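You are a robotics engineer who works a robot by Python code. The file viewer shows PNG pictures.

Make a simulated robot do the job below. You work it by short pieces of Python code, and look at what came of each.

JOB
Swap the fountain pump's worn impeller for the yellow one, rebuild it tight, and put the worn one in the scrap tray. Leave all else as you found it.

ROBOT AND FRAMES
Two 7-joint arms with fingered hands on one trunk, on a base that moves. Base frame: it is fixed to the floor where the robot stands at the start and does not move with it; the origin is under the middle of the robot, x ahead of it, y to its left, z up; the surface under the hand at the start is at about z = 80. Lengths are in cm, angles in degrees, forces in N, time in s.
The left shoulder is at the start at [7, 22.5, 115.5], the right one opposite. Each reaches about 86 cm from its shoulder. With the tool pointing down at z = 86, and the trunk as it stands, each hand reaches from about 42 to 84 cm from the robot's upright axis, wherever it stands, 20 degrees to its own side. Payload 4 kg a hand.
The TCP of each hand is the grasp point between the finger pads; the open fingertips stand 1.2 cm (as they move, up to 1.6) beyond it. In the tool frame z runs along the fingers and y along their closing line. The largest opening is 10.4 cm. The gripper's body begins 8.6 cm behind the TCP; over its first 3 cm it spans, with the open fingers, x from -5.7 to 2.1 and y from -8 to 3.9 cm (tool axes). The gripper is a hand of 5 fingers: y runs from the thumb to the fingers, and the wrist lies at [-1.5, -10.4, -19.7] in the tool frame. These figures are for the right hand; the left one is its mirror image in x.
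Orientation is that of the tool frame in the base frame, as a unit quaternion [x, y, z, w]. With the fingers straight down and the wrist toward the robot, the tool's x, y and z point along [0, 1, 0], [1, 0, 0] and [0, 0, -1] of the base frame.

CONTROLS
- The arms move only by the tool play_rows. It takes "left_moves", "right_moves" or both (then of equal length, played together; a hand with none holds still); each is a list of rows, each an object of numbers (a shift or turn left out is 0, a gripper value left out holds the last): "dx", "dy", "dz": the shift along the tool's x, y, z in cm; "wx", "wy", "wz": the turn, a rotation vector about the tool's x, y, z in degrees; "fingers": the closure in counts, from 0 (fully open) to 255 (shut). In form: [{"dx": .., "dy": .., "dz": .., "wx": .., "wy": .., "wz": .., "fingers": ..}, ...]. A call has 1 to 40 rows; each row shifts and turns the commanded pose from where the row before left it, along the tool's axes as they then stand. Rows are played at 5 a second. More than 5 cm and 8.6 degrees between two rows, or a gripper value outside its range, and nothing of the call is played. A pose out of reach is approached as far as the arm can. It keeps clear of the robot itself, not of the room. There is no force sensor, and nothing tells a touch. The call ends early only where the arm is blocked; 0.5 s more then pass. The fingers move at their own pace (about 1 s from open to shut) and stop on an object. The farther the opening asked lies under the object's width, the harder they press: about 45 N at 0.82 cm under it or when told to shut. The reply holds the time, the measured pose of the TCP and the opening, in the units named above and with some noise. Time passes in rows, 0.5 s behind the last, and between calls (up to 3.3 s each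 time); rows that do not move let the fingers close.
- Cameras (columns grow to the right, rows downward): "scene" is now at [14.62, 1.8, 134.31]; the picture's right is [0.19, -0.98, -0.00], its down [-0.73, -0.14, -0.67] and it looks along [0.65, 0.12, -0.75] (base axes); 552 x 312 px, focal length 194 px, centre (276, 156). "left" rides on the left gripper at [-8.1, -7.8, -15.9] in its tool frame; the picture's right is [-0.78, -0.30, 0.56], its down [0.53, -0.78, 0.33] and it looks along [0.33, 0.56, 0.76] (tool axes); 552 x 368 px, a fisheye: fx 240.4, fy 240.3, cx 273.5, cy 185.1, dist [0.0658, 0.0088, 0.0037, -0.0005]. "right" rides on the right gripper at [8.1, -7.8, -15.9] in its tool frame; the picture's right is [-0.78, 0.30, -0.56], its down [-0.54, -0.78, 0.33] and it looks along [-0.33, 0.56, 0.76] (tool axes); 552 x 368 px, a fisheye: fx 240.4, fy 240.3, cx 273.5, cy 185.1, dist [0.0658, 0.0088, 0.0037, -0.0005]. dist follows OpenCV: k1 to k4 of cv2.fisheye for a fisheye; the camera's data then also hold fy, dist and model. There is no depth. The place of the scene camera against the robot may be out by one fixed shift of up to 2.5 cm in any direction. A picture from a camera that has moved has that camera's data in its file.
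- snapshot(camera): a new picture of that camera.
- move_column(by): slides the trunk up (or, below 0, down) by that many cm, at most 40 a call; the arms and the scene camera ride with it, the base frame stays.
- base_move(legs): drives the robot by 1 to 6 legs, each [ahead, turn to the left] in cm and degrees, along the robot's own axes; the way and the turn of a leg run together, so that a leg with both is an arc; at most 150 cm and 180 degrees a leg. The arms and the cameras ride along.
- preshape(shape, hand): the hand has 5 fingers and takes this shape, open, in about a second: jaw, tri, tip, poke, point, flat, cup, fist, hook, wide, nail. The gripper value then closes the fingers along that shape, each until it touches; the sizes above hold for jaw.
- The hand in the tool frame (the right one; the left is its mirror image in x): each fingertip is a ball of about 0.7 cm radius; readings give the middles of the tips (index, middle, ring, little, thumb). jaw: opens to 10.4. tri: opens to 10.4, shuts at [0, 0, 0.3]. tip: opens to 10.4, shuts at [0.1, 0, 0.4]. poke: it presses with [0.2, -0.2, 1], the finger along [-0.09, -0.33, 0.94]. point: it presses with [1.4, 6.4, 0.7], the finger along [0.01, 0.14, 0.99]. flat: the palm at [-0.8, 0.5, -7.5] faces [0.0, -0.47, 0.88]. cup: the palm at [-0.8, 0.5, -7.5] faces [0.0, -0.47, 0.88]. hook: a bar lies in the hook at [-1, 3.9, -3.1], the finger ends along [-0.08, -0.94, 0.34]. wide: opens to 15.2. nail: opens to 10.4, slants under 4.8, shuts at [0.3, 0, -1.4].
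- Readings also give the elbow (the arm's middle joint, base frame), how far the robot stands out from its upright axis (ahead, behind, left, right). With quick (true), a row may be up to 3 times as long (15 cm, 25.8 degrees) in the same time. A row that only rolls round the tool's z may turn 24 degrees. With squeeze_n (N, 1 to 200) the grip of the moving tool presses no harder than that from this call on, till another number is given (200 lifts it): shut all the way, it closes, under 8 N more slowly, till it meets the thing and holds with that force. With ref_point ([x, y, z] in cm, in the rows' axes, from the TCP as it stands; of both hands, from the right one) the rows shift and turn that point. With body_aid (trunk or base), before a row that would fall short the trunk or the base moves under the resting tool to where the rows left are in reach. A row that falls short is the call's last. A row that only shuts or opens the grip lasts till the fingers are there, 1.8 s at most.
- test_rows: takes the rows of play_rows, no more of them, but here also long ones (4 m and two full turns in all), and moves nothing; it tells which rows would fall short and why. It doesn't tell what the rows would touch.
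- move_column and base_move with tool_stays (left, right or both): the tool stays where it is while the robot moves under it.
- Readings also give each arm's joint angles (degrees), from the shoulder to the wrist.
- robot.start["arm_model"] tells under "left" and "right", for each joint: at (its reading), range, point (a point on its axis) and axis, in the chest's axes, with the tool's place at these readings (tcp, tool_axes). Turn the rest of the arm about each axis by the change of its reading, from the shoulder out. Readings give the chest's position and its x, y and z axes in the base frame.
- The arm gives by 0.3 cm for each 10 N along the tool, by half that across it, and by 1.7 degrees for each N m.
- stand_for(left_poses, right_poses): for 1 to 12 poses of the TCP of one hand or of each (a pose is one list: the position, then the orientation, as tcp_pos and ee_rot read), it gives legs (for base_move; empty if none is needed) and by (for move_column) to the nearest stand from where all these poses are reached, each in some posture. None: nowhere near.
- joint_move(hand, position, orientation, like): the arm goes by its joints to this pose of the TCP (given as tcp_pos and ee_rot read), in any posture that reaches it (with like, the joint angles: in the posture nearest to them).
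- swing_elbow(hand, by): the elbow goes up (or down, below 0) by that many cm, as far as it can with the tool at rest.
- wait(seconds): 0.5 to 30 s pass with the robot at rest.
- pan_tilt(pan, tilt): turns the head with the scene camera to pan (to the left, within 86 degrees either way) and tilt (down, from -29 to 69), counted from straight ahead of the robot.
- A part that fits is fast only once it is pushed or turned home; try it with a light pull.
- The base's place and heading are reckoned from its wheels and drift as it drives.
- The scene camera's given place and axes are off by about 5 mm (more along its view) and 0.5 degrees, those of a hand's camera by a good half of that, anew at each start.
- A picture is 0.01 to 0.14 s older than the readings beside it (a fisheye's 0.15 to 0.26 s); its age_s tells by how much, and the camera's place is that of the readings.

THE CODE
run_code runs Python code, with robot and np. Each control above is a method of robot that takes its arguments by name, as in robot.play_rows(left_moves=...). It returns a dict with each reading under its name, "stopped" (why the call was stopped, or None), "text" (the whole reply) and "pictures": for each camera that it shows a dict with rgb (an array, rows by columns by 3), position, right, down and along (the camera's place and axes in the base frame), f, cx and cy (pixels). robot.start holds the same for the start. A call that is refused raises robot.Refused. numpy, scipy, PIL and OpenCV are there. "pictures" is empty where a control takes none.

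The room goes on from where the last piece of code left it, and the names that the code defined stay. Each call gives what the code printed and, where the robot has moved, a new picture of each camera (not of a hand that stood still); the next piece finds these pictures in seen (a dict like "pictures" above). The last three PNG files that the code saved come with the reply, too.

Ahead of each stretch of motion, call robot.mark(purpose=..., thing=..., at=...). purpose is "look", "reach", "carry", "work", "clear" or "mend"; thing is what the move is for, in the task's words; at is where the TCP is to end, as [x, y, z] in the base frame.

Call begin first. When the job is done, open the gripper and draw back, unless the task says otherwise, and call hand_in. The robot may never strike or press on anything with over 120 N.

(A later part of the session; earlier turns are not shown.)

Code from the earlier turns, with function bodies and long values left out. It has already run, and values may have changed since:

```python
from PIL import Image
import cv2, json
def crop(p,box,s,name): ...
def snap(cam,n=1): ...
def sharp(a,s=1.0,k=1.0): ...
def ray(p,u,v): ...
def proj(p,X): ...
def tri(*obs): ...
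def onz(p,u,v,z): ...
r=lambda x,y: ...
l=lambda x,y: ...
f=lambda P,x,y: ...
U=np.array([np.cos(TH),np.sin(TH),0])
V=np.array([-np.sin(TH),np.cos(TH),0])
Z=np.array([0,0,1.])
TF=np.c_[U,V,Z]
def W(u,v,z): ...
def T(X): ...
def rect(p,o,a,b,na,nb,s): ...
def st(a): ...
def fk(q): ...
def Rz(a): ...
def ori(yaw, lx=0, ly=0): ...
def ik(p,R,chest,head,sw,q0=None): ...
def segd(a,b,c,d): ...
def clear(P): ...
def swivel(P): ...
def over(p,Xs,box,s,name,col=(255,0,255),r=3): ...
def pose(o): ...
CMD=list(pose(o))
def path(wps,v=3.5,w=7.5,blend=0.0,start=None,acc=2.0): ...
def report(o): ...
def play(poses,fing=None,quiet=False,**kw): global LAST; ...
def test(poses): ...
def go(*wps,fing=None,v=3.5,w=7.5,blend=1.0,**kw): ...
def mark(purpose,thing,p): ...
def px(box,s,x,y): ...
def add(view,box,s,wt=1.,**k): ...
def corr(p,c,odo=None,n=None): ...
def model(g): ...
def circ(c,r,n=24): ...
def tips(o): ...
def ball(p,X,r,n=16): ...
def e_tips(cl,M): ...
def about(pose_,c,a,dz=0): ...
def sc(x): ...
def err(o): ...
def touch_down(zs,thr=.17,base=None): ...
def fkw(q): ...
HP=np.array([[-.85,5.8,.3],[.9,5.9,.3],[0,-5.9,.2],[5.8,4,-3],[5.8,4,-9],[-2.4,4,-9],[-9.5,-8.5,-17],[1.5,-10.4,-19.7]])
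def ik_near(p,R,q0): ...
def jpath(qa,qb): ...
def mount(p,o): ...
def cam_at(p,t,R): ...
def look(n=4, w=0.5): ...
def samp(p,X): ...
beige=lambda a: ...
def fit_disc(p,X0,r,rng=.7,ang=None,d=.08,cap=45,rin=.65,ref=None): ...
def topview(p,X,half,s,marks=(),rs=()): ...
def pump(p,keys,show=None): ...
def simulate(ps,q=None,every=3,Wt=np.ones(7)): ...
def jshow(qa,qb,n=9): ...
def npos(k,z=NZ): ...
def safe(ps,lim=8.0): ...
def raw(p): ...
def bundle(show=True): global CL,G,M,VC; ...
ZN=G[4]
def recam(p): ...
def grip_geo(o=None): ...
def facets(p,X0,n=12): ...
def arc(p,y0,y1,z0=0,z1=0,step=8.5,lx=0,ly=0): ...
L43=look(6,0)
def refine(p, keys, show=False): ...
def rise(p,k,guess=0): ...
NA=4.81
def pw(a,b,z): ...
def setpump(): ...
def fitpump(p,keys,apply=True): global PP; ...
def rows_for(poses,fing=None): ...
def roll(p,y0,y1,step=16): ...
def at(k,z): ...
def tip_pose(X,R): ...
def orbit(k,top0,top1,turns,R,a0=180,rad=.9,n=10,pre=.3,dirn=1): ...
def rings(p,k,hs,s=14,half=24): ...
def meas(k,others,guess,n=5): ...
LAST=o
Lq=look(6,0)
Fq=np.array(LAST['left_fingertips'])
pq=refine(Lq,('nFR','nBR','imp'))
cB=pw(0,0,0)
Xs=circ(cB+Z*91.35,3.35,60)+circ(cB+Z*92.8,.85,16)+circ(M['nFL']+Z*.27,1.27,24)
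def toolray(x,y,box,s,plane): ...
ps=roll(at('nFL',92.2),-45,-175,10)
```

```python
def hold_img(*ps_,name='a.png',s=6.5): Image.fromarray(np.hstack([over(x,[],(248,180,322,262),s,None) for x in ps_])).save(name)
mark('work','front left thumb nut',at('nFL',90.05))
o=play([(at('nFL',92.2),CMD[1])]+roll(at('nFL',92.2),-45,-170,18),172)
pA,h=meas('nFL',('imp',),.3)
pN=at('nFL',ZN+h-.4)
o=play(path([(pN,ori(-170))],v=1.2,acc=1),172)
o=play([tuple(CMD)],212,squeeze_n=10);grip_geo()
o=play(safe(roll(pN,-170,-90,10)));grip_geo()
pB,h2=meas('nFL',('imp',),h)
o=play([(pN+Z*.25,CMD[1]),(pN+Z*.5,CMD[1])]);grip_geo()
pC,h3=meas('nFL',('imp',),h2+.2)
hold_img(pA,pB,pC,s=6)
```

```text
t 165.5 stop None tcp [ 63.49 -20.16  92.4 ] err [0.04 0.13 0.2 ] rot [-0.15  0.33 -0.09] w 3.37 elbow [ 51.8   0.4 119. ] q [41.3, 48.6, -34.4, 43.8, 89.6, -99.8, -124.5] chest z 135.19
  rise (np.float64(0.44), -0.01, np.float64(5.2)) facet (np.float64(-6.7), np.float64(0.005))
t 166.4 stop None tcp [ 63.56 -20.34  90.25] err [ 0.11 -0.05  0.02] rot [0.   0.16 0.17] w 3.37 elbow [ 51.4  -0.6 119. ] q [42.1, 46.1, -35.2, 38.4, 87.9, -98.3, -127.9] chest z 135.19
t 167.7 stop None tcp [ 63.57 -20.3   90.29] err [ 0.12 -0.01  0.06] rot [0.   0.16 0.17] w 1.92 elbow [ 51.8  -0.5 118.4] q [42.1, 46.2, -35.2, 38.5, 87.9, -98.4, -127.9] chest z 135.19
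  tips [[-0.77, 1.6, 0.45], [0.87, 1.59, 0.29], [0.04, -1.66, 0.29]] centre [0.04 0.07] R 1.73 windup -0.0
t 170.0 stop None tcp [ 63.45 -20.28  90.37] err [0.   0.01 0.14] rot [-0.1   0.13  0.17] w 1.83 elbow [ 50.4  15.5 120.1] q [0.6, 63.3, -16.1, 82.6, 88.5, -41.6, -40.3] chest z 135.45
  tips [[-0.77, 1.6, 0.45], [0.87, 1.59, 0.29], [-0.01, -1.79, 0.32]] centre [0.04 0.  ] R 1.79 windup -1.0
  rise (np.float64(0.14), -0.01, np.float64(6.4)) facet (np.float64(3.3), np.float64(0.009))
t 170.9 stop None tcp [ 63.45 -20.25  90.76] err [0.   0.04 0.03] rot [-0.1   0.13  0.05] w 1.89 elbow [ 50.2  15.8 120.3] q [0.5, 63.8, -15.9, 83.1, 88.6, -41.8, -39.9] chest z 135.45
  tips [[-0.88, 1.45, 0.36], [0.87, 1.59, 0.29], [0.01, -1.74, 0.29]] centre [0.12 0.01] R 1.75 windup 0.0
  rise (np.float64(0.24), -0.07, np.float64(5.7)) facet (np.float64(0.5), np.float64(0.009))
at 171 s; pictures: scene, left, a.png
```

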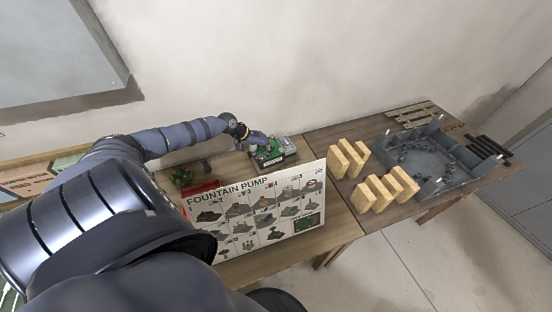

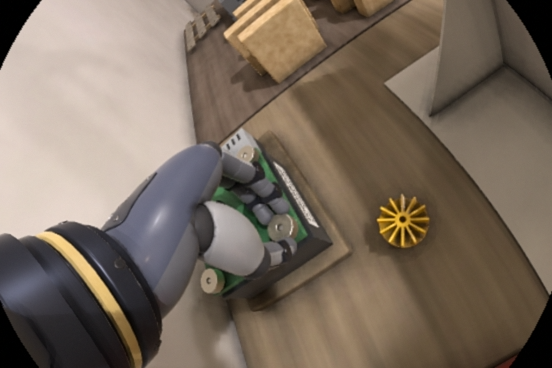

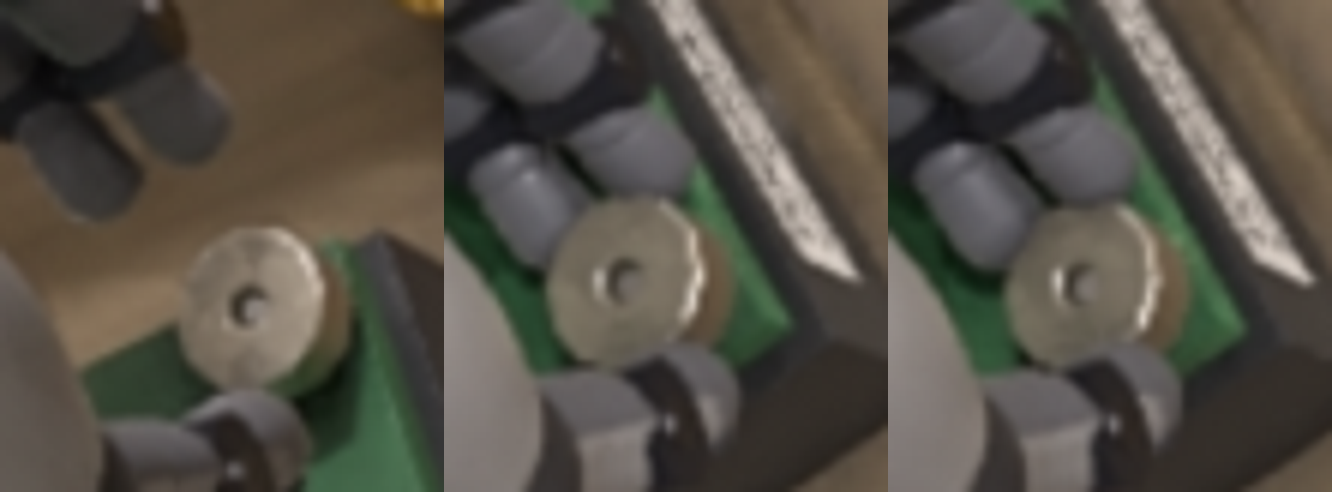

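```python
def strokes(p,y0,y1,n,start_closed=False,step=10,back=18,op=172,dz=0):
    ps=[];f=[]
    for i in range(n):
        q=p+Z*dz*i
        if i or start_closed:
            ps+=[(q-Z*dz*(i>0),ori(y1))];f+=[op]
            r_=roll(q,y1,y0,back);ps+=r_;f+=[op]*len(r_)
        ps+=[(q,ori(y0))];f+=[255]
        r_=roll(q,y0,y1,step);ps+=r_;f+=[255]*len(r_)
    return ps,f
pN=at('nFL',90.15)
mark('work','front left thumb nut',pN)
play([tuple(CMD)],172,quiet=True)
play([(pN,CMD[1])]+roll(pN,-90,-170,18),172,quiet=True)
ps,f=strokes(pN,-170,-90,1);play(safe(ps),f,squeeze_n=10);grip_geo()
pA=look(3,0)
ps,f=strokes(pN,-170,-90,2,True);play(safe(ps),f);grip_geo()
ps,f=strokes(pN,-170,-90,1,True);play(safe(ps),f);grip_geo()
pB=look(3,0)
o=play([(pN+Z*.25,CMD[1]),(pN+Z*.5,CMD[1])]);grip_geo()
pC=look(3,0)
hold_img(pA,pB,pC,s=6)
```

```text
t 177.3 stop None tcp [ 63.43 -20.31  90.23] err [-0.01 -0.02  0.08] rot [ 0.13  0.1  -0.06] w 1.66 elbow [ 50.2  15.4 119.8] q [0.7, 63.4, -16.4, 82.7, 88.3, -41.5, -40.2] chest z 135.4
  tips [[-0.96, 1.54, 0.38], [0.93, 1.41, 0.45], [-0.04, -1.69, 0.24]] centre [-0.11  0.03] R 1.73 windup -0.0
t 188.2 stop None tcp [ 63.44 -20.29  90.26] err [-0.01  0.    0.11] rot [-0.13 -0.1  -0.06] w 1.37 elbow [ 50.3  15.5 120.4] q [1.3, 64.9, -18.7, 83.0, 90.0, -39.8, -40.3] chest z 135.14
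  tips [[-0.96, 1.54, 0.38], [0.94, 1.6, 0.51], [0.03, -1.77, 0.27]] centre [0.04 0.04] R 1.81 windup 1.0
t 194.1 stop None tcp [ 63.41 -20.24  90.26] err [-0.04  0.05  0.11] rot [-0.11  0.01 -0.06] w 1.67 elbow [ 50.3  15.3 120.6] q [1.7, 64.7, -19.1, 82.6, 90.1, -39.8, -40.5] chest z 135.2
  tips [[-0.96, 1.54, 0.38], [0.84, 1.6, 0.42], [-0.02, -1.61, 0.33]] centre [-0.01  0.11] R 1.72 windup 1.0
t 194.7 stop None tcp [ 63.45 -20.28  90.38] err [ 0.    0.01 -0.27] rot [ 0.    0.   -0.29] w 1.6 elbow [ 50.3  15.5 120.9] q [1.4, 65.1, -18.8, 83.0, 90.4, -39.9, -40.5] chest z 135.25
  tips [[-0.96, 1.54, 0.38], [0.87, 1.49, 0.47], [-0.02, -1.61, 0.33]] centre [-0.08  0.09] R 1.7 windup 0.0
at 195 s; pictures: scene, left, a.png
```

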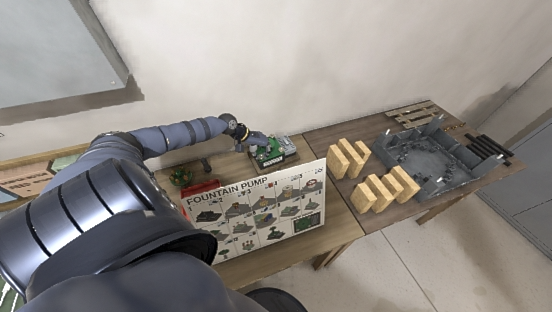

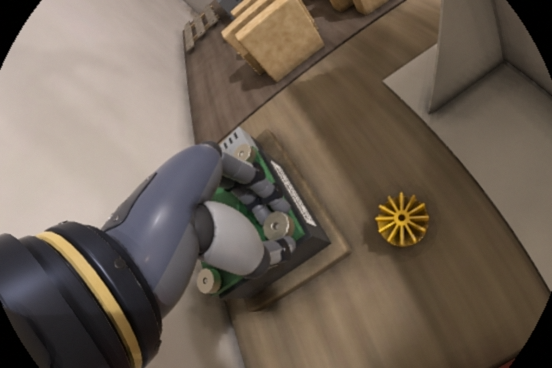

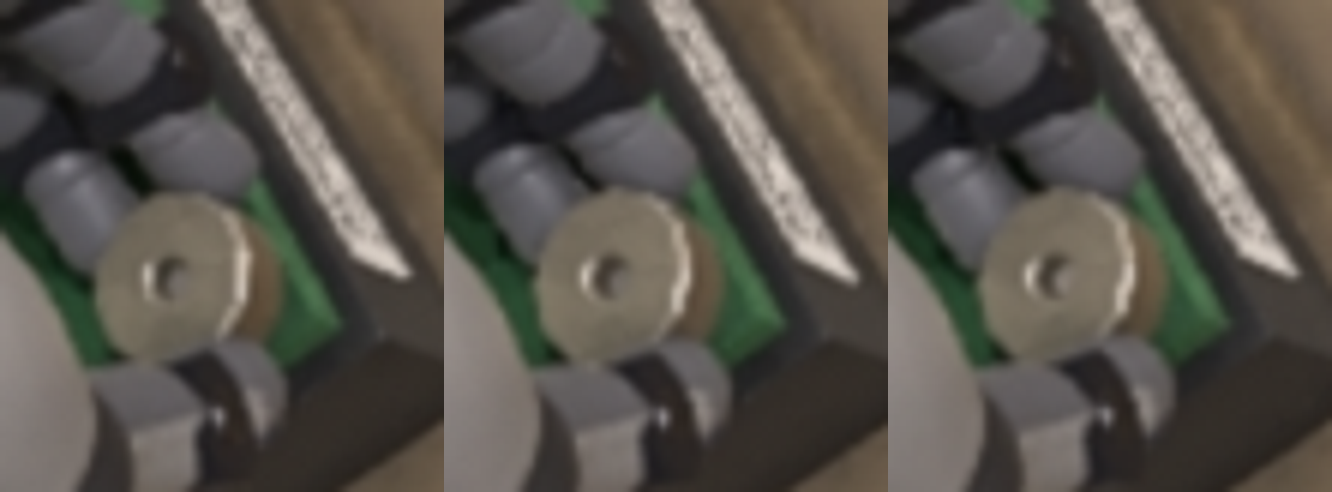

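```python
def shift(a,b,box,s=8):
    A=cv2.resize(a['rgb'][box[1]:box[3],box[0]:box[2]],None,fx=s,fy=s,interpolation=cv2.INTER_CUBIC)
    m=6;B=cv2.resize(b['rgb'][box[1]-m:box[3]+m,box[0]-m:box[2]+m],None,fx=s,fy=s,interpolation=cv2.INTER_CUBIC)
    r_=cv2.matchTemplate(B,A,cv2.TM_CCOEFF_NORMED);_,mx,_,l_=cv2.minMaxLoc(r_);return np.array(l_)/s-m,round(mx,3)
for nm,x in (('B',pB),('C',pC)):
    print(nm,'nut',shift(pA,x,(263,212,290,236)),'corner',shift(pA,x,(296,215,322,245)),'BL',shift(pA,x,(196,268,218,295)))
for x in (pA,pB,pC):
    p=refine(x,('nBL','imp'));print(rise(p,'nFL',.4))
crop(pC,(255,205,305,250),20,'a.png')
```

```text
B nut (array([-0.62, -0.38]), 0.912) corner (array([0.12, 0.12]), 0.994) BL (array([-0.25,  0.  ]), 0.99)
C nut (array([-0.62, -0.5 ]), 0.933) corner (array([-0.12, -0.25]), 0.997) BL (array([-0.12,  0.  ]), 0.996)
(np.float64(0.28), -0.03, np.float64(6.2))
(np.float64(0.32), -0.04, np.float64(6.7))
(np.float64(0.34), -0.04, np.float64(6.5))
at 195 s; pictures: a.png
```

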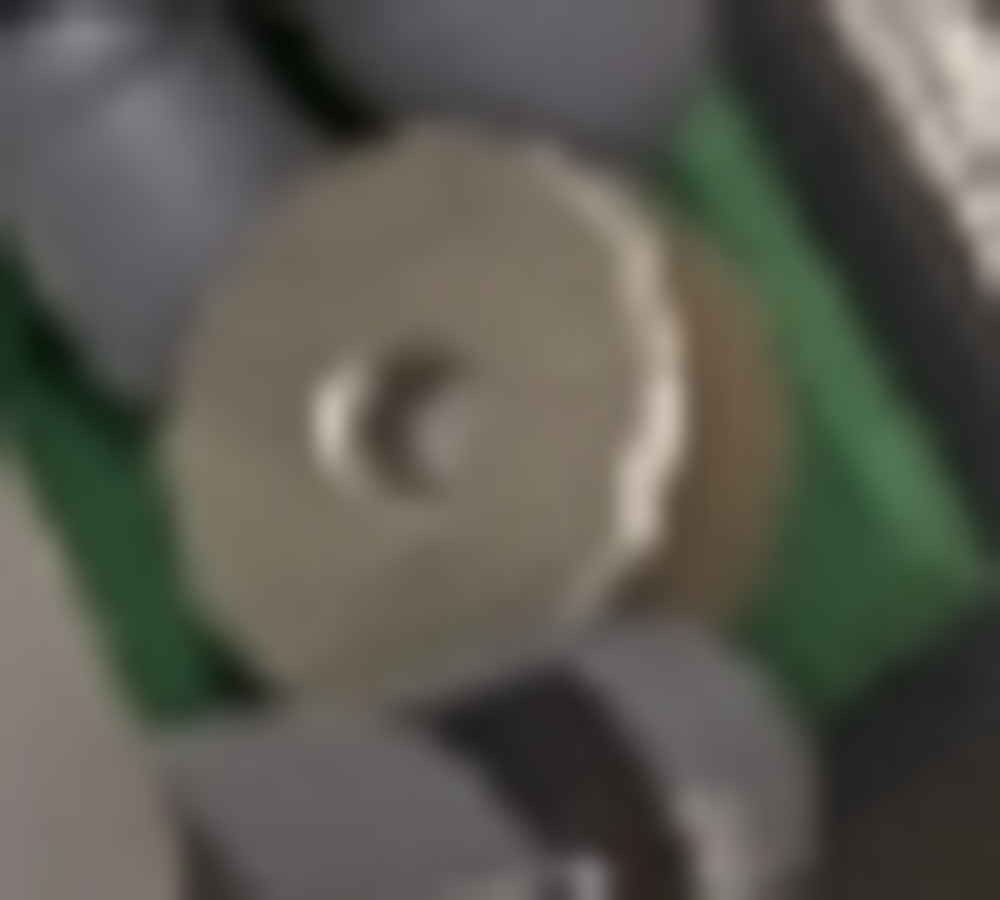

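```python
p=VC['L28'];c0=W(G[0],G[1],0);Q=TF@Rz(G[2])
def zhit(p,q,X):
    o_,d=ray(p,*q);t=((X[:2]-o_[:2])@d[:2])/(d[:2]@d[:2]);Y=o_+d*t;return Y[2].round(2),np.linalg.norm(Y[:2]-X[:2]).round(2)
for hw in (5.9,6.0,6.1):
    X=c0+Q@np.array([hw,hw,0]);print(hw,zhit(p,px((255,0),11,213,412),X),zhit(p,px((255,0),11,250,462),X))
X=c0+Q@np.array([NA,NA,0])
Xs=circ(X+Z*90.15,1.27,24)+circ(X+Z*89.1,1.27,24)+[c0+Q@np.array([a,6.0,z]) for a in np.arange(-6,6.1,.5) for z in (88.7,88.1)]
over(p,Xs,(260,0,320,50),20,'a.png',r=2)
p=refine(L43,('nFR',)) if 0 else L43
Xs=[c0+Q@np.array([-6.0,a,z]) for a in np.arange(-6,6.1,.5) for z in (88.7,88.1)]+circ(c0+Q@np.array([-NA,-NA,89.1]),1.27,24)
over(p,Xs,(315,105,375,165),16,'b.png',r=2)
```

```text
5.9 (np.float64(88.76), np.float64(0.06)) (np.float64(87.99), np.float64(0.08))
6.0 (np.float64(88.78), np.float64(0.08)) (np.float64(88.0), np.float64(0.06))
6.1 (np.float64(88.79), np.float64(0.22)) (np.float64(88.02), np.float64(0.2))
at 195 s; pictures: a.png, b.png
```

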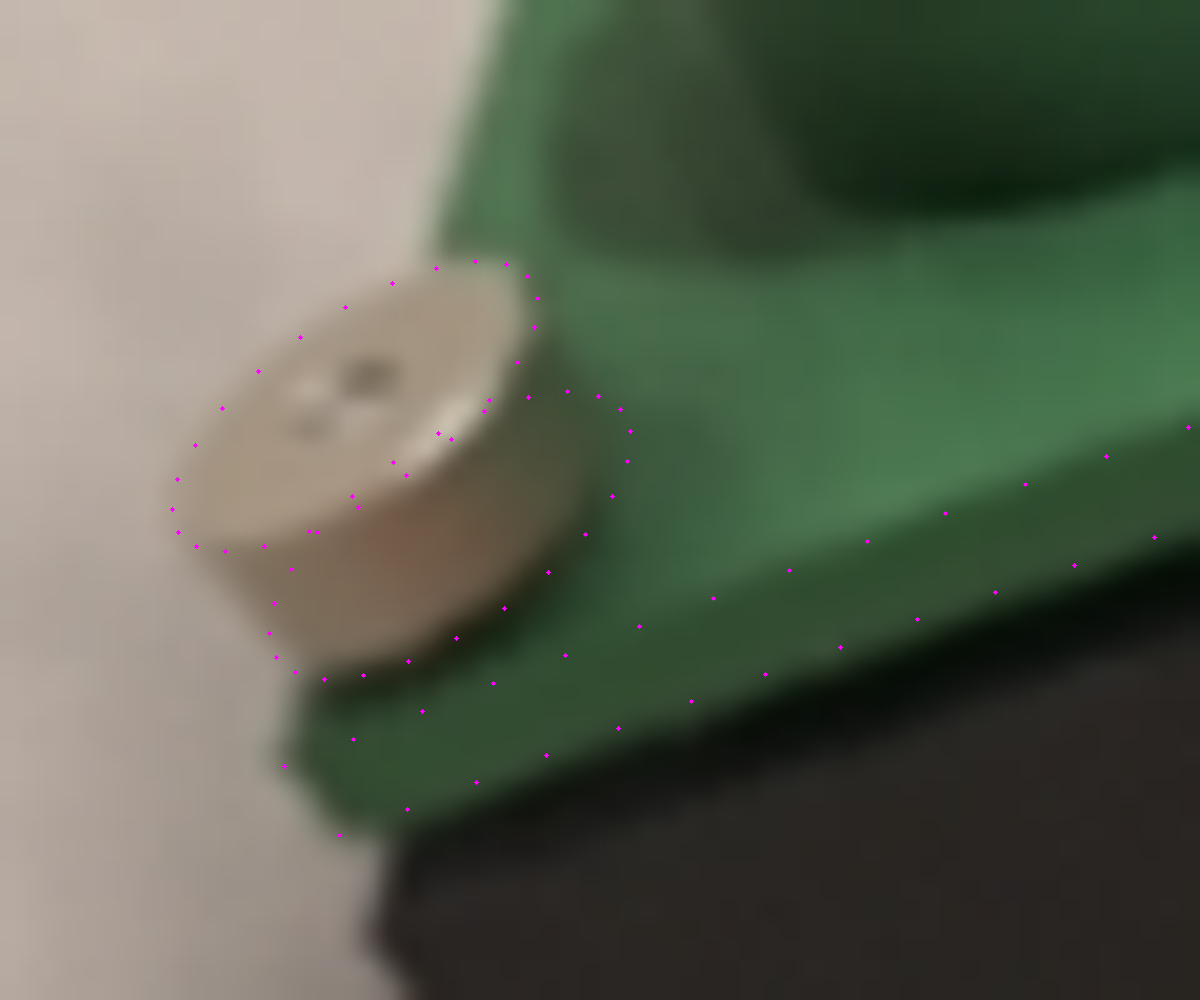

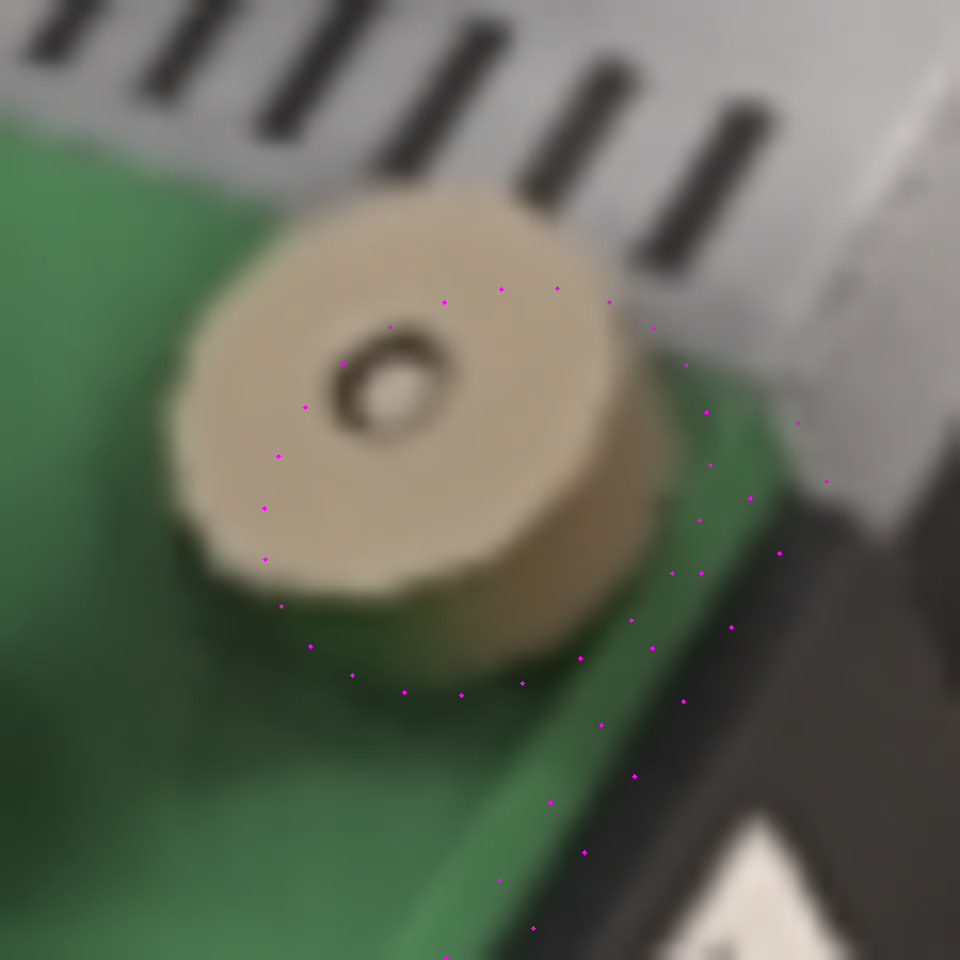

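```python
mark('clear','front left thumb nut',at('nFL',92.6))
play([tuple(CMD)],175,quiet=True)
play(path([(at('nFL',92.8),CMD[1])],v=1.5,acc=1),quiet=True)
o=robot.preshape(shape='poke',hand='left');LAST=o
def spin(k,z0,z1,turns,R,a0=180,rad=1.6,n=12,dirn=1,out=2.45):
    # z0,z1: height of the fingertip's middle
    P=lambda a,r,z:tip_pose(at(k,z)+r*(np.cos(np.radians(a))*U+np.sin(np.radians(a))*V),R)
    N=int(round(turns*n));a1=a0+dirn*360*N/n
    ps=[P(a0+dirn*360*i/n,rad,z0+(z1-z0)*i/N) for i in range(1,N+1)]
    return P(a0-dirn*25,out,z0),[P(a0,rad+.1,z0)]+ps,P(a1+dirn*25,out,z1)
RK=ori(-90)
a,ps,b=spin('nFL',ZN+.34-.5,ZN+.6-.5,2,RK)
mark('work','front left thumb nut',b[0])
o=play(path([(a[0]+Z*2.2,RK),a],v=.8,acc=1));print(o['left_fingertips'],T(tips(o)[0]))
o=play(safe(ps[:7]));print(o['left_fingertips'][0],T(tips(o)[0]-M['nFL']))
o=play(ps[7:]+[b]);print(o['left_fingertips'][0],T(tips(o)[0]-M['nFL']))
pA=look(5,0);crop(pA,(200,130,380,310),6,'a.png')
```

```text
t 200.2 stop None tcp [ 61.44 -19.44  90.42] err [-0.04 -0.18  0.09] rot [-0.23  0.03 -0.17] w 0.01 elbow [ 50.5  17.2 122. ] q [-3.6, 67.4, -17.9, 88.0, 89.2, -36.3, -36.6] chest z 135.18
[[-0.18, 0.03, 0.27], [0.81, -0.31, -4.62], [2.47, -0.68, -5.48], [3.65, -0.91, -6.11], [-0.64, -0.32, -4.11]] [ 61.26 -19.47  90.15]
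t 202.1 stop None tcp [ 65.41 -20.27  90.58] err [0.11 0.02 0.19] rot [-0.24 -0.09 -0.17] w 0.01 elbow [ 50.8  14.7 119.8] q [4.4, 63.3, -18.1, 78.2, 91.9, -42.9, -44.9] chest z 135.18
[-0.13, 0.29, 0.34] [ 1.83 -0.27  0.05]
t 206.4 stop None tcp [ 61.64 -21.52  90.69] err [ 0.16 -0.2   0.1 ] rot [ 0.    0.   -0.17] w 0.01 elbow [ 50.7  15.5 120.6] q [1.9, 65.0, -20.3, 86.6, 85.7, -38.9, -34.3] chest z 135.31
[-0.16, 0.06, 0.3] [-1.97 -1.29  0.2 ]
at 206 s; pictures: scene, left, a.png
```

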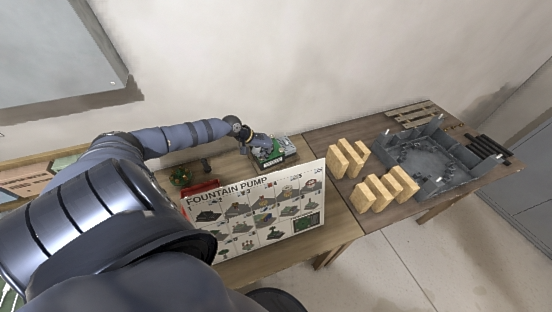

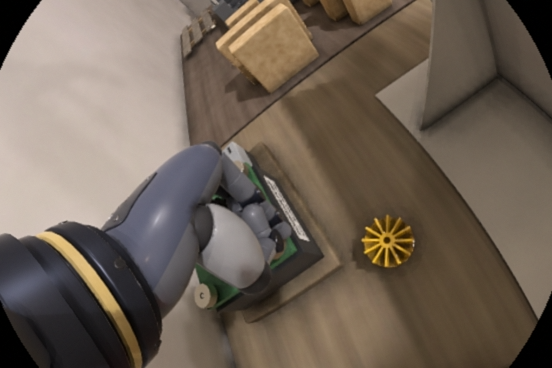

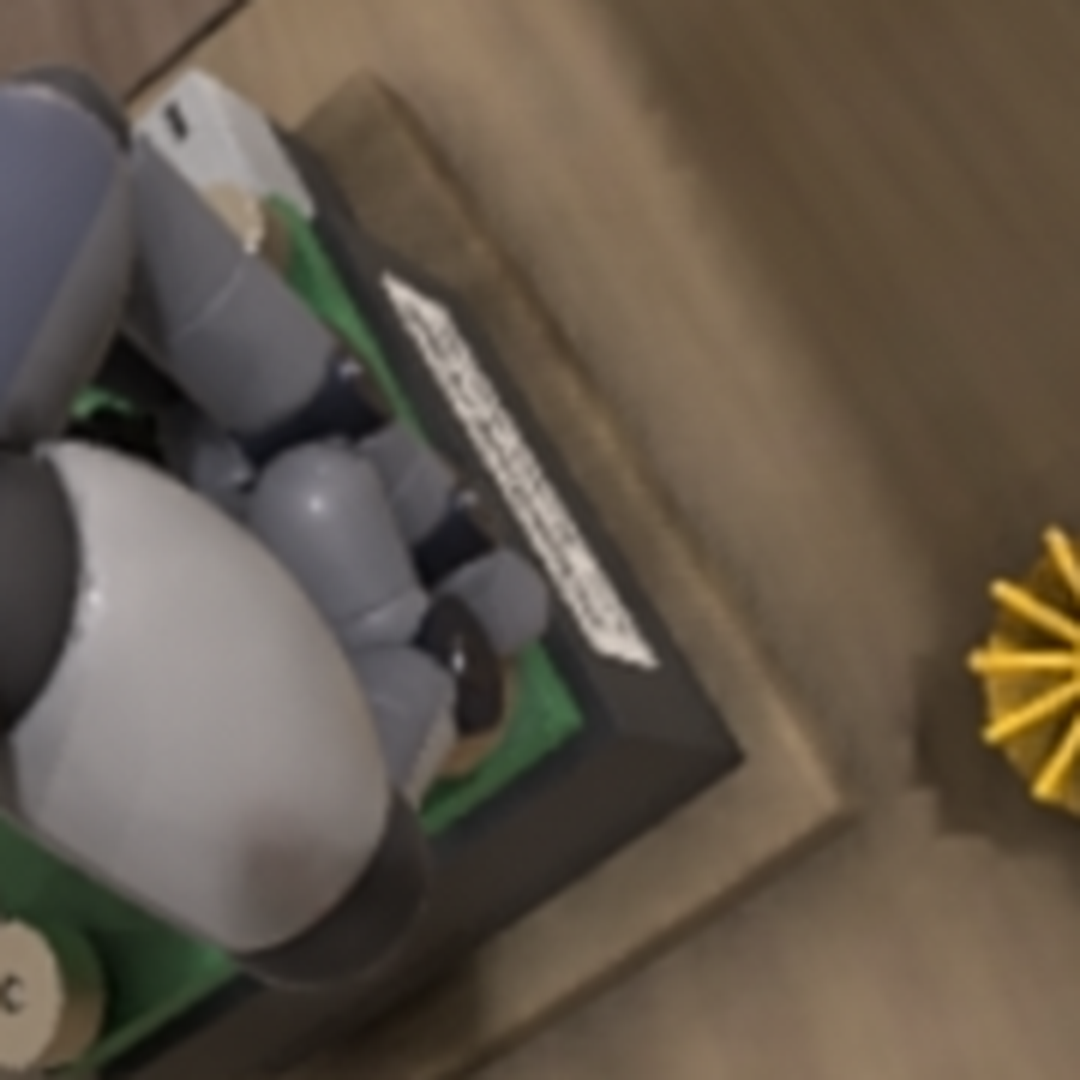

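```python
a,ps,b=spin('nFL',ZN+.55-.5,ZN+.7-.5,1.42,RK,a0=215,out=2.3)
mark('work','front left thumb nut',b[0])
o=play(safe(ps+[b]));print(o['left_fingertips'][0],T(tips(o)[0]-M['nFL']))
pA=look(6,0);p=refine(pA,('imp',));print(rise(p,'nFL',.6));crop(pA,(230,160,350,280),8,'a.png')
Image.fromarray(rings(p,'nFL',(0.35,.6,.85))).save('b.png')
```

```text
t 210.7 stop None tcp [ 65.51 -19.22  90.69] err [-0.18 -0.08  0.  ] rot [-0.23  0.03 -0.17] w 0.01 elbow [ 50.2  15.5 120.9] q [1.6, 64.4, -16.1, 78.8, 93.7, -42.6, -46.2] chest z 135.38
[-0.23, -0.16, 0.2] [1.84 1.23 0.3 ]
(np.float64(0.97), 0.26, np.float64(2.7))
at 211 s; pictures: scene, left, a.png, b.png
```

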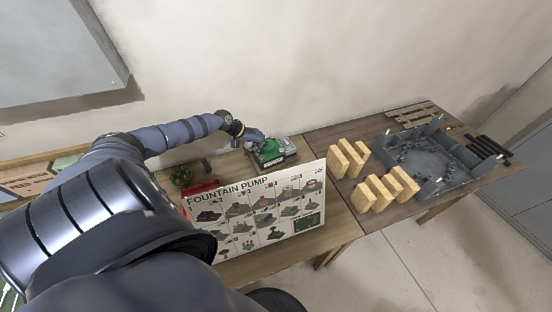

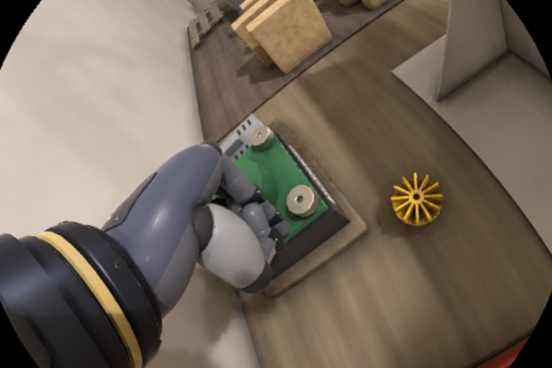

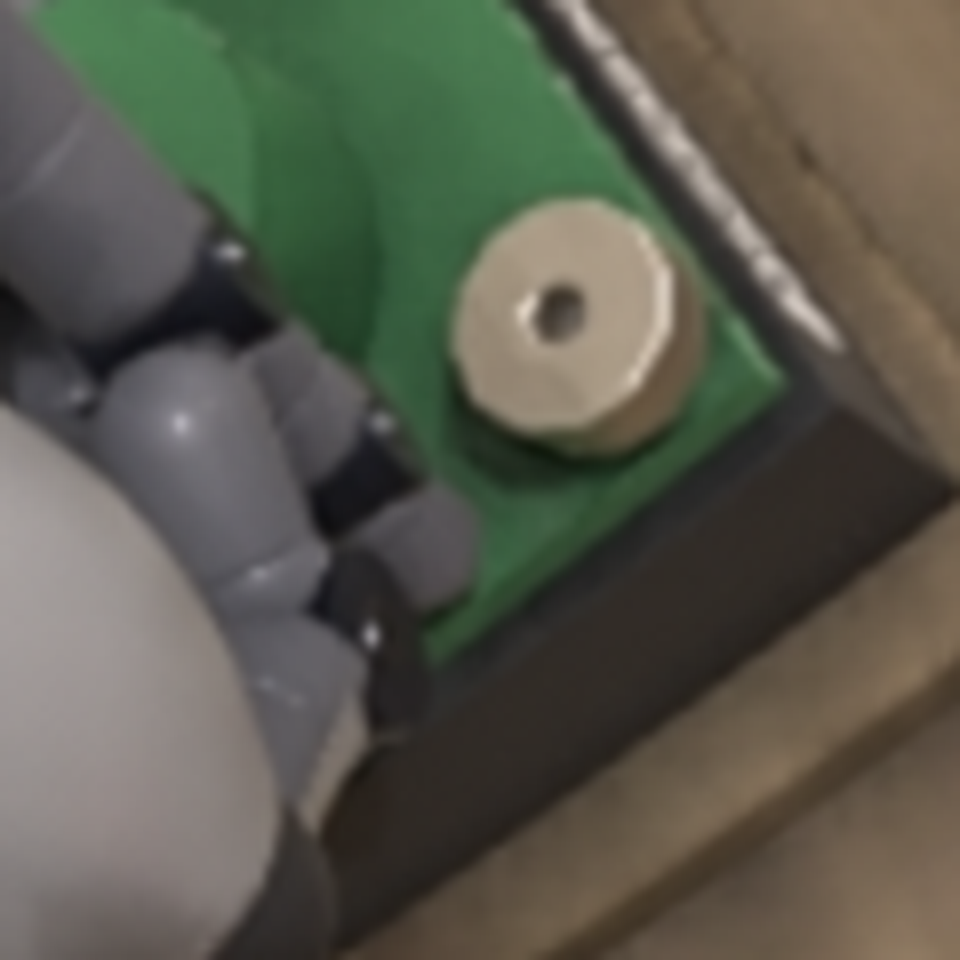

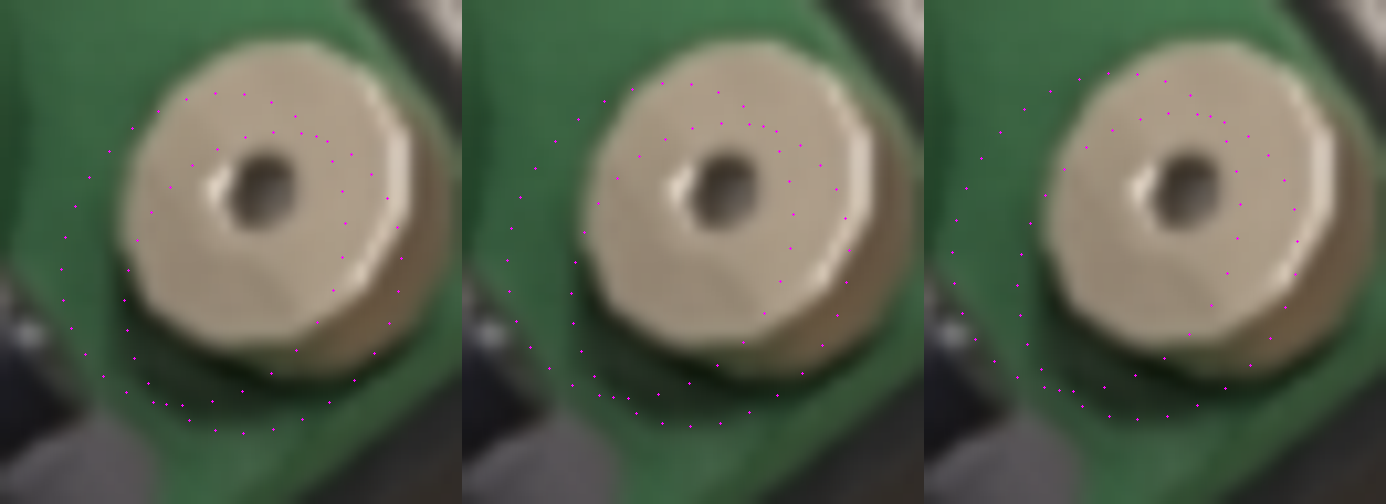

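```python
Image.fromarray(np.hstack([topview(p,pw(-4,0,z),7,50,[pw(-6,6,z),pw(-6,-6,z)] if z<89 else [M['nFL'],M['nFR']]) for z in (88.78,ZN)])).save('a.png')
X,_=fit_disc(p,M['nFR'],1.25,rng=1.0);print(T(X),T(M['nFR']))
print(T(onz(p,*px((230,160),8,778,378),88.78)),T(pw(-6,6,88.78)))
print([T(onz(p,*px((230,160),8,561,313),ZN+h)) for h in (.4,.6,.8)],T(M['nFL']))
```

```text
[ 64.07 -29.89  90.19] [ 64.5  -29.85  90.19]
[ 61.44 -19.31  88.78] [ 62.13 -19.24  88.78]
[array([ 62.75, -20.37,  90.59]), array([ 62.69, -20.26,  90.79]), array([ 62.63, -20.14,  90.99])] [ 63.45 -20.29  90.19]
at 211 s; pictures: a.png
```

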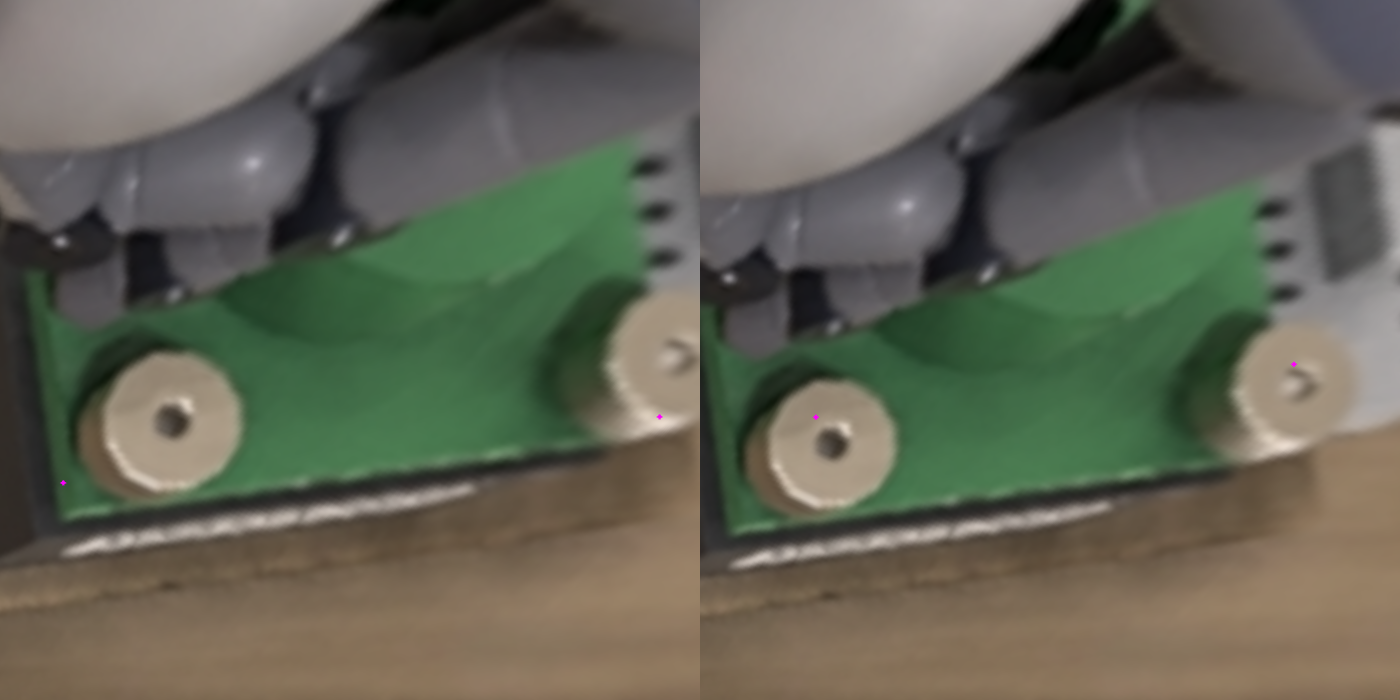

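```python
PP=np.array([68.19,-24.42,7.9]);setpump();print(T(M['nFL']),T(M['nFR']))
mark('reach','front left thumb nut',at('nFL',90.3))
play(path([(CMD[0]+Z*1.5,RK),(at('nFL',93),RK)],v=1.5,acc=1,blend=.5),quiet=True)
o=robot.preshape(shape='tri',hand='left');LAST=o
o=play([tuple(CMD)],165);grip_geo()
pA=look(5,0);p=refine(pA,('imp',));print(rise(p,'nFL',.4))
Image.fromarray(np.hstack([topview(p,pw(-2,3,z),7,50,[pw(-6,6,z),pw(6,6,z)] if z<89 else [M['nFL'],M['nFR'],M['nBL']]) for z in (88.78,ZN)])).save('b.png')
pN=at('nFL',90.3)
o=play(path([(pN,RK)],v=1.3,acc=1),172)
o=play([tuple(CMD)],255,squeeze_n=8);grip_geo()
pB=look(3,0)
mark('work','front left thumb nut',pN+Z*.5)
o=play([(pN+Z*.25,RK),(pN+Z*.5,RK)]);grip_geo()
pC=look(3,0);hold_img(pA,pB,pC,s=6)
```

```text
[ 62.76 -20.32  90.19] [ 64.09 -29.85  90.19]
t 214.9 stop None tcp [ 62.79 -20.39  93.03] err [ 0.03 -0.08  0.03] rot [-0.11  0.01 -0.17] w 3.74 elbow [ 51.4  16.4 123. ] q [0.0, 69.1, -18.1, 87.9, 90.3, -39.5, -35.6] chest z 135.21
  tips [[-0.9, 2.49, 0.34], [0.9, 2.35, 0.49], [0.02, -2.46, 0.2]] centre [-0.18  0.06] R 2.53 windup 0.0
(np.float64(0.54), -0.04, np.float64(7.3))
t 216.0 stop None tcp [ 62.88 -20.38  90.44] err [ 0.11 -0.07  0.14] rot [-0.11  0.01 -0.17] w 3.55 elbow [ 50.8  15.9 121.1] q [1.0, 65.4, -19.3, 84.2, 89.7, -39.0, -39.0] chest z 135.21
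t 217.3 stop None tcp [ 62.9  -20.4   90.46] err [ 0.13 -0.08  0.16] rot [-0.11  0.01 -0.17] w 1.97 elbow [ 50.8  15.9 121.1] q [1.0, 65.4, -19.3, 84.2, 89.6, -39.0, -39.0] chest z 135.21
  tips [[-0.74, 1.51, 0.42], [0.92, 1.44, 0.39], [0.02, -1.76, 0.31]] centre [ 0.03 -0.04] R 1.72 windup -1.0
t 218.2 stop None tcp [ 62.87 -20.52  90.9 ] err [ 0.1  -0.21  0.1 ] rot [-0.11  0.01 -0.17] w 1.98 elbow [ 50.8  15.8 121.4] q [0.9, 66.1, -19.1, 84.9, 89.7, -39.2, -38.3] chest z 135.21
  tips [[-0.91, 1.5, 0.43], [1.01, 1.46, 0.38], [-0.1, -1.75, 0.18]] centre [0.02 0.01] R 1.76 windup -3.0
at 218 s; pictures: scene, left, b.png, a.png
```

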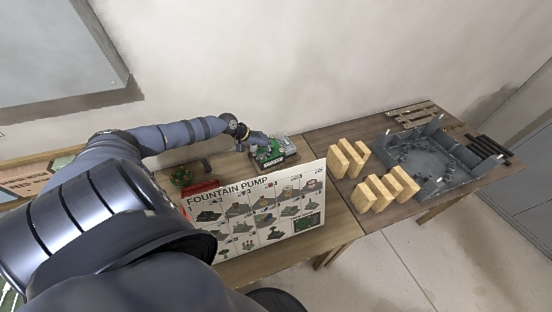

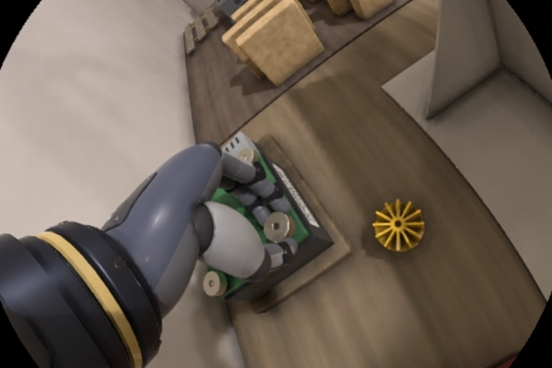

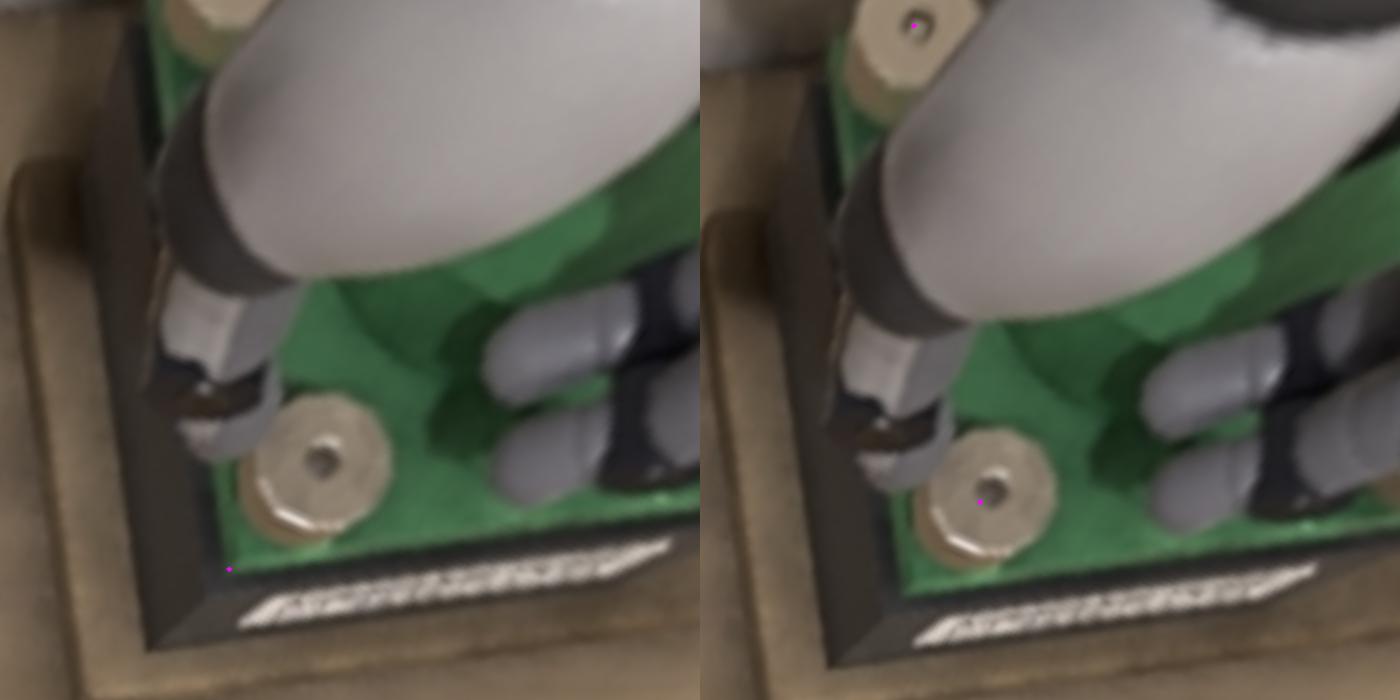

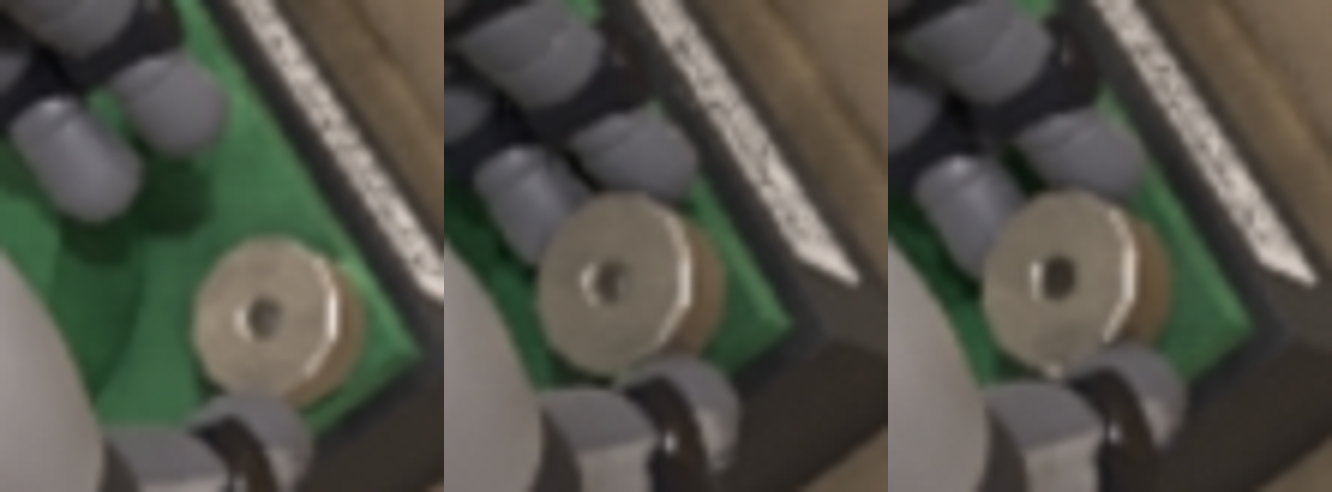

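```python
NP={'nFL':W(56,-28,81.3),'nFR':W(56,-33.5,81.3),'nBL':W(52.5,-28,81.3),'nBR':W(52.5,-33.5,81.3)};RP=ori(-105)
k='nFL'
ps=path([(at(k,93),RK),(W(57,-26,92),ori(-100)),(NP[k]+Z*4,RP),(NP[k]+Z*.5,RP)],v=2.2,blend=.8)
simulate(ps)
mark('carry','front left thumb nut',NP[k])
play(safe(ps[:3]),quiet=True);pA=look(3,0)
play(safe(ps[3:]));pB=look(3,0)
o=play([(NP[k]-Z*.15,RP)]);grip_geo();pC=look(3,0)
hold_img(pA,pB,pC,s=6)
```

```text
[ 62.8 -20.3  91.8] e 0.0 clr 16.7 elbow [ 51.  16. 122.] [  0.  68. -19.  86.  90. -39. -37.]
[ 59.1 -23.9  92.4] e 0.0 clr 15.2 elbow [ 51.  14. 120.] [  7.  64. -23.  89.  84. -44. -35.]
[ 56.5 -26.9  88.9] e 0.0 clr 11.7 elbow [ 50.  11. 117.] [ 13.  56. -27.  84.  82. -46. -42.]
[ 56.  -28.   82.8] e 0.0 clr 7.8 elbow [ 48.   8. 114.] [ 15.  48. -30.  72.  83. -45. -54.]
[ 56.  -28.   81.8] e 0.0 clr 7.2 elbow [ 47.   8. 113.] [ 16.  46. -30.  70.  84. -44. -56.]
Traceback (most recent call last):
  File "code83", line 8, in <module>
    play(safe(ps[3:]));pB=look(3,0)
         ~~~~^^^^^^^^
  File "code51", line 4, in safe
    assert mc>lim and q[1]<85 and q[2]>-130,(mc,q.round(0))
           ^^^^^^^^^^^^^^^^^^^^^^^^^^^^^^^^
AssertionError: (np.float64(7.187268197782067), array([ 16.,  46., -30.,  70.,  84., -44., -56.]))
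at 219 s; pictures: scene, left
```

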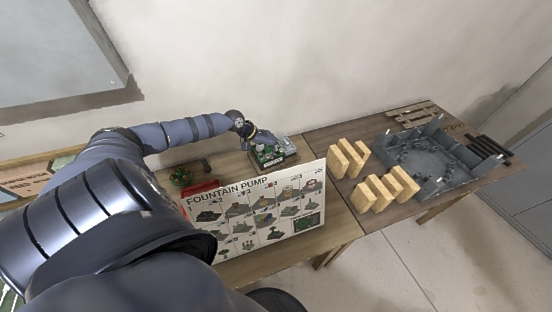

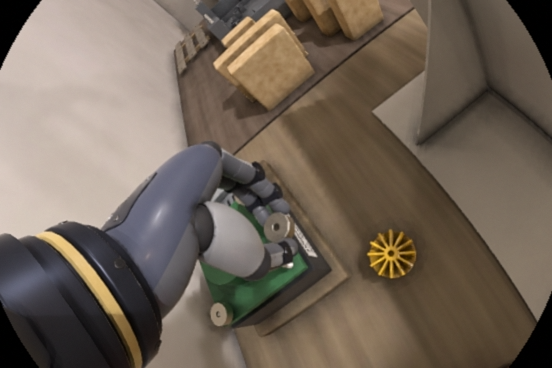

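```python
o=robot.swing_elbow(hand='left',by=5);LAST=o;report(o)
ps=path([(W(57,-26,91.5),ori(-100)),(NP[k]+Z*4,RP),(NP[k]+Z*.5,RP)],v=2.2,blend=.8)
simulate(ps)
play(safe(ps));pB=look(3,0)
o=play([(NP[k]-Z*.15,RP)]);grip_geo();pC=look(3,0)
hold_img(pA,pB,pC,s=6)
```

```text
t 220.5 stop None tcp [ 60.58 -22.42  92.92] err [-0.04  0.01  0.29] rot [-0.13 -0.1   0.2 ] w 1.76 elbow [ 53.3  14.3 126.1] q [19.2, 74.3, -45.4, 89.4, 96.0, -31.5, -34.6] chest z 135.46
[ 59.9 -23.2  92.4] e 0.0 clr 19.0 elbow [ 53.  14. 125.] [ 20.  72. -46.  89.  95. -33. -36.]
[ 56.6 -26.7  89.2] e 0.0 clr 15.9 elbow [ 52.  11. 121.] [ 24.  64. -48.  84.  91. -36. -40.]
[ 56.  -28.   82.9] e 0.0 clr 11.9 elbow [ 50.   7. 117.] [ 24.  54. -48.  71.  95. -36. -54.]
[ 56.  -28.   81.8] e 0.0 clr 11.2 elbow [ 50.   7. 116.] [ 23.  52. -48.  69.  96. -36. -56.]
t 222.6 stop None tcp [ 56.05 -28.07  81.96] err [ 0.05 -0.07  0.16] rot [-0.06 -0.22  0.01] w 1.9 elbow [ 50.4   7.4 116.8] q [23.9, 53.2, -48.9, 70.4, 95.3, -35.2, -55.0] chest z 135.25
t 223.2 stop None tcp [ 55.96 -28.14  81.4 ] err [-0.04 -0.14  0.25] rot [-0.06 -0.22  0.01] w 1.9 elbow [ 49.9   6.7 116.3] q [23.8, 52.3, -48.7, 69.1, 95.6, -35.1, -56.3] chest z 135.25
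  tips [[-0.88, 1.48, 0.33], [1.01, 1.46, 0.38], [-0.01, -1.73, 0.2]] centre [0.05 0.01] R 1.74 windup -1.0
at 223 s; pictures: scene, left, a.png
```

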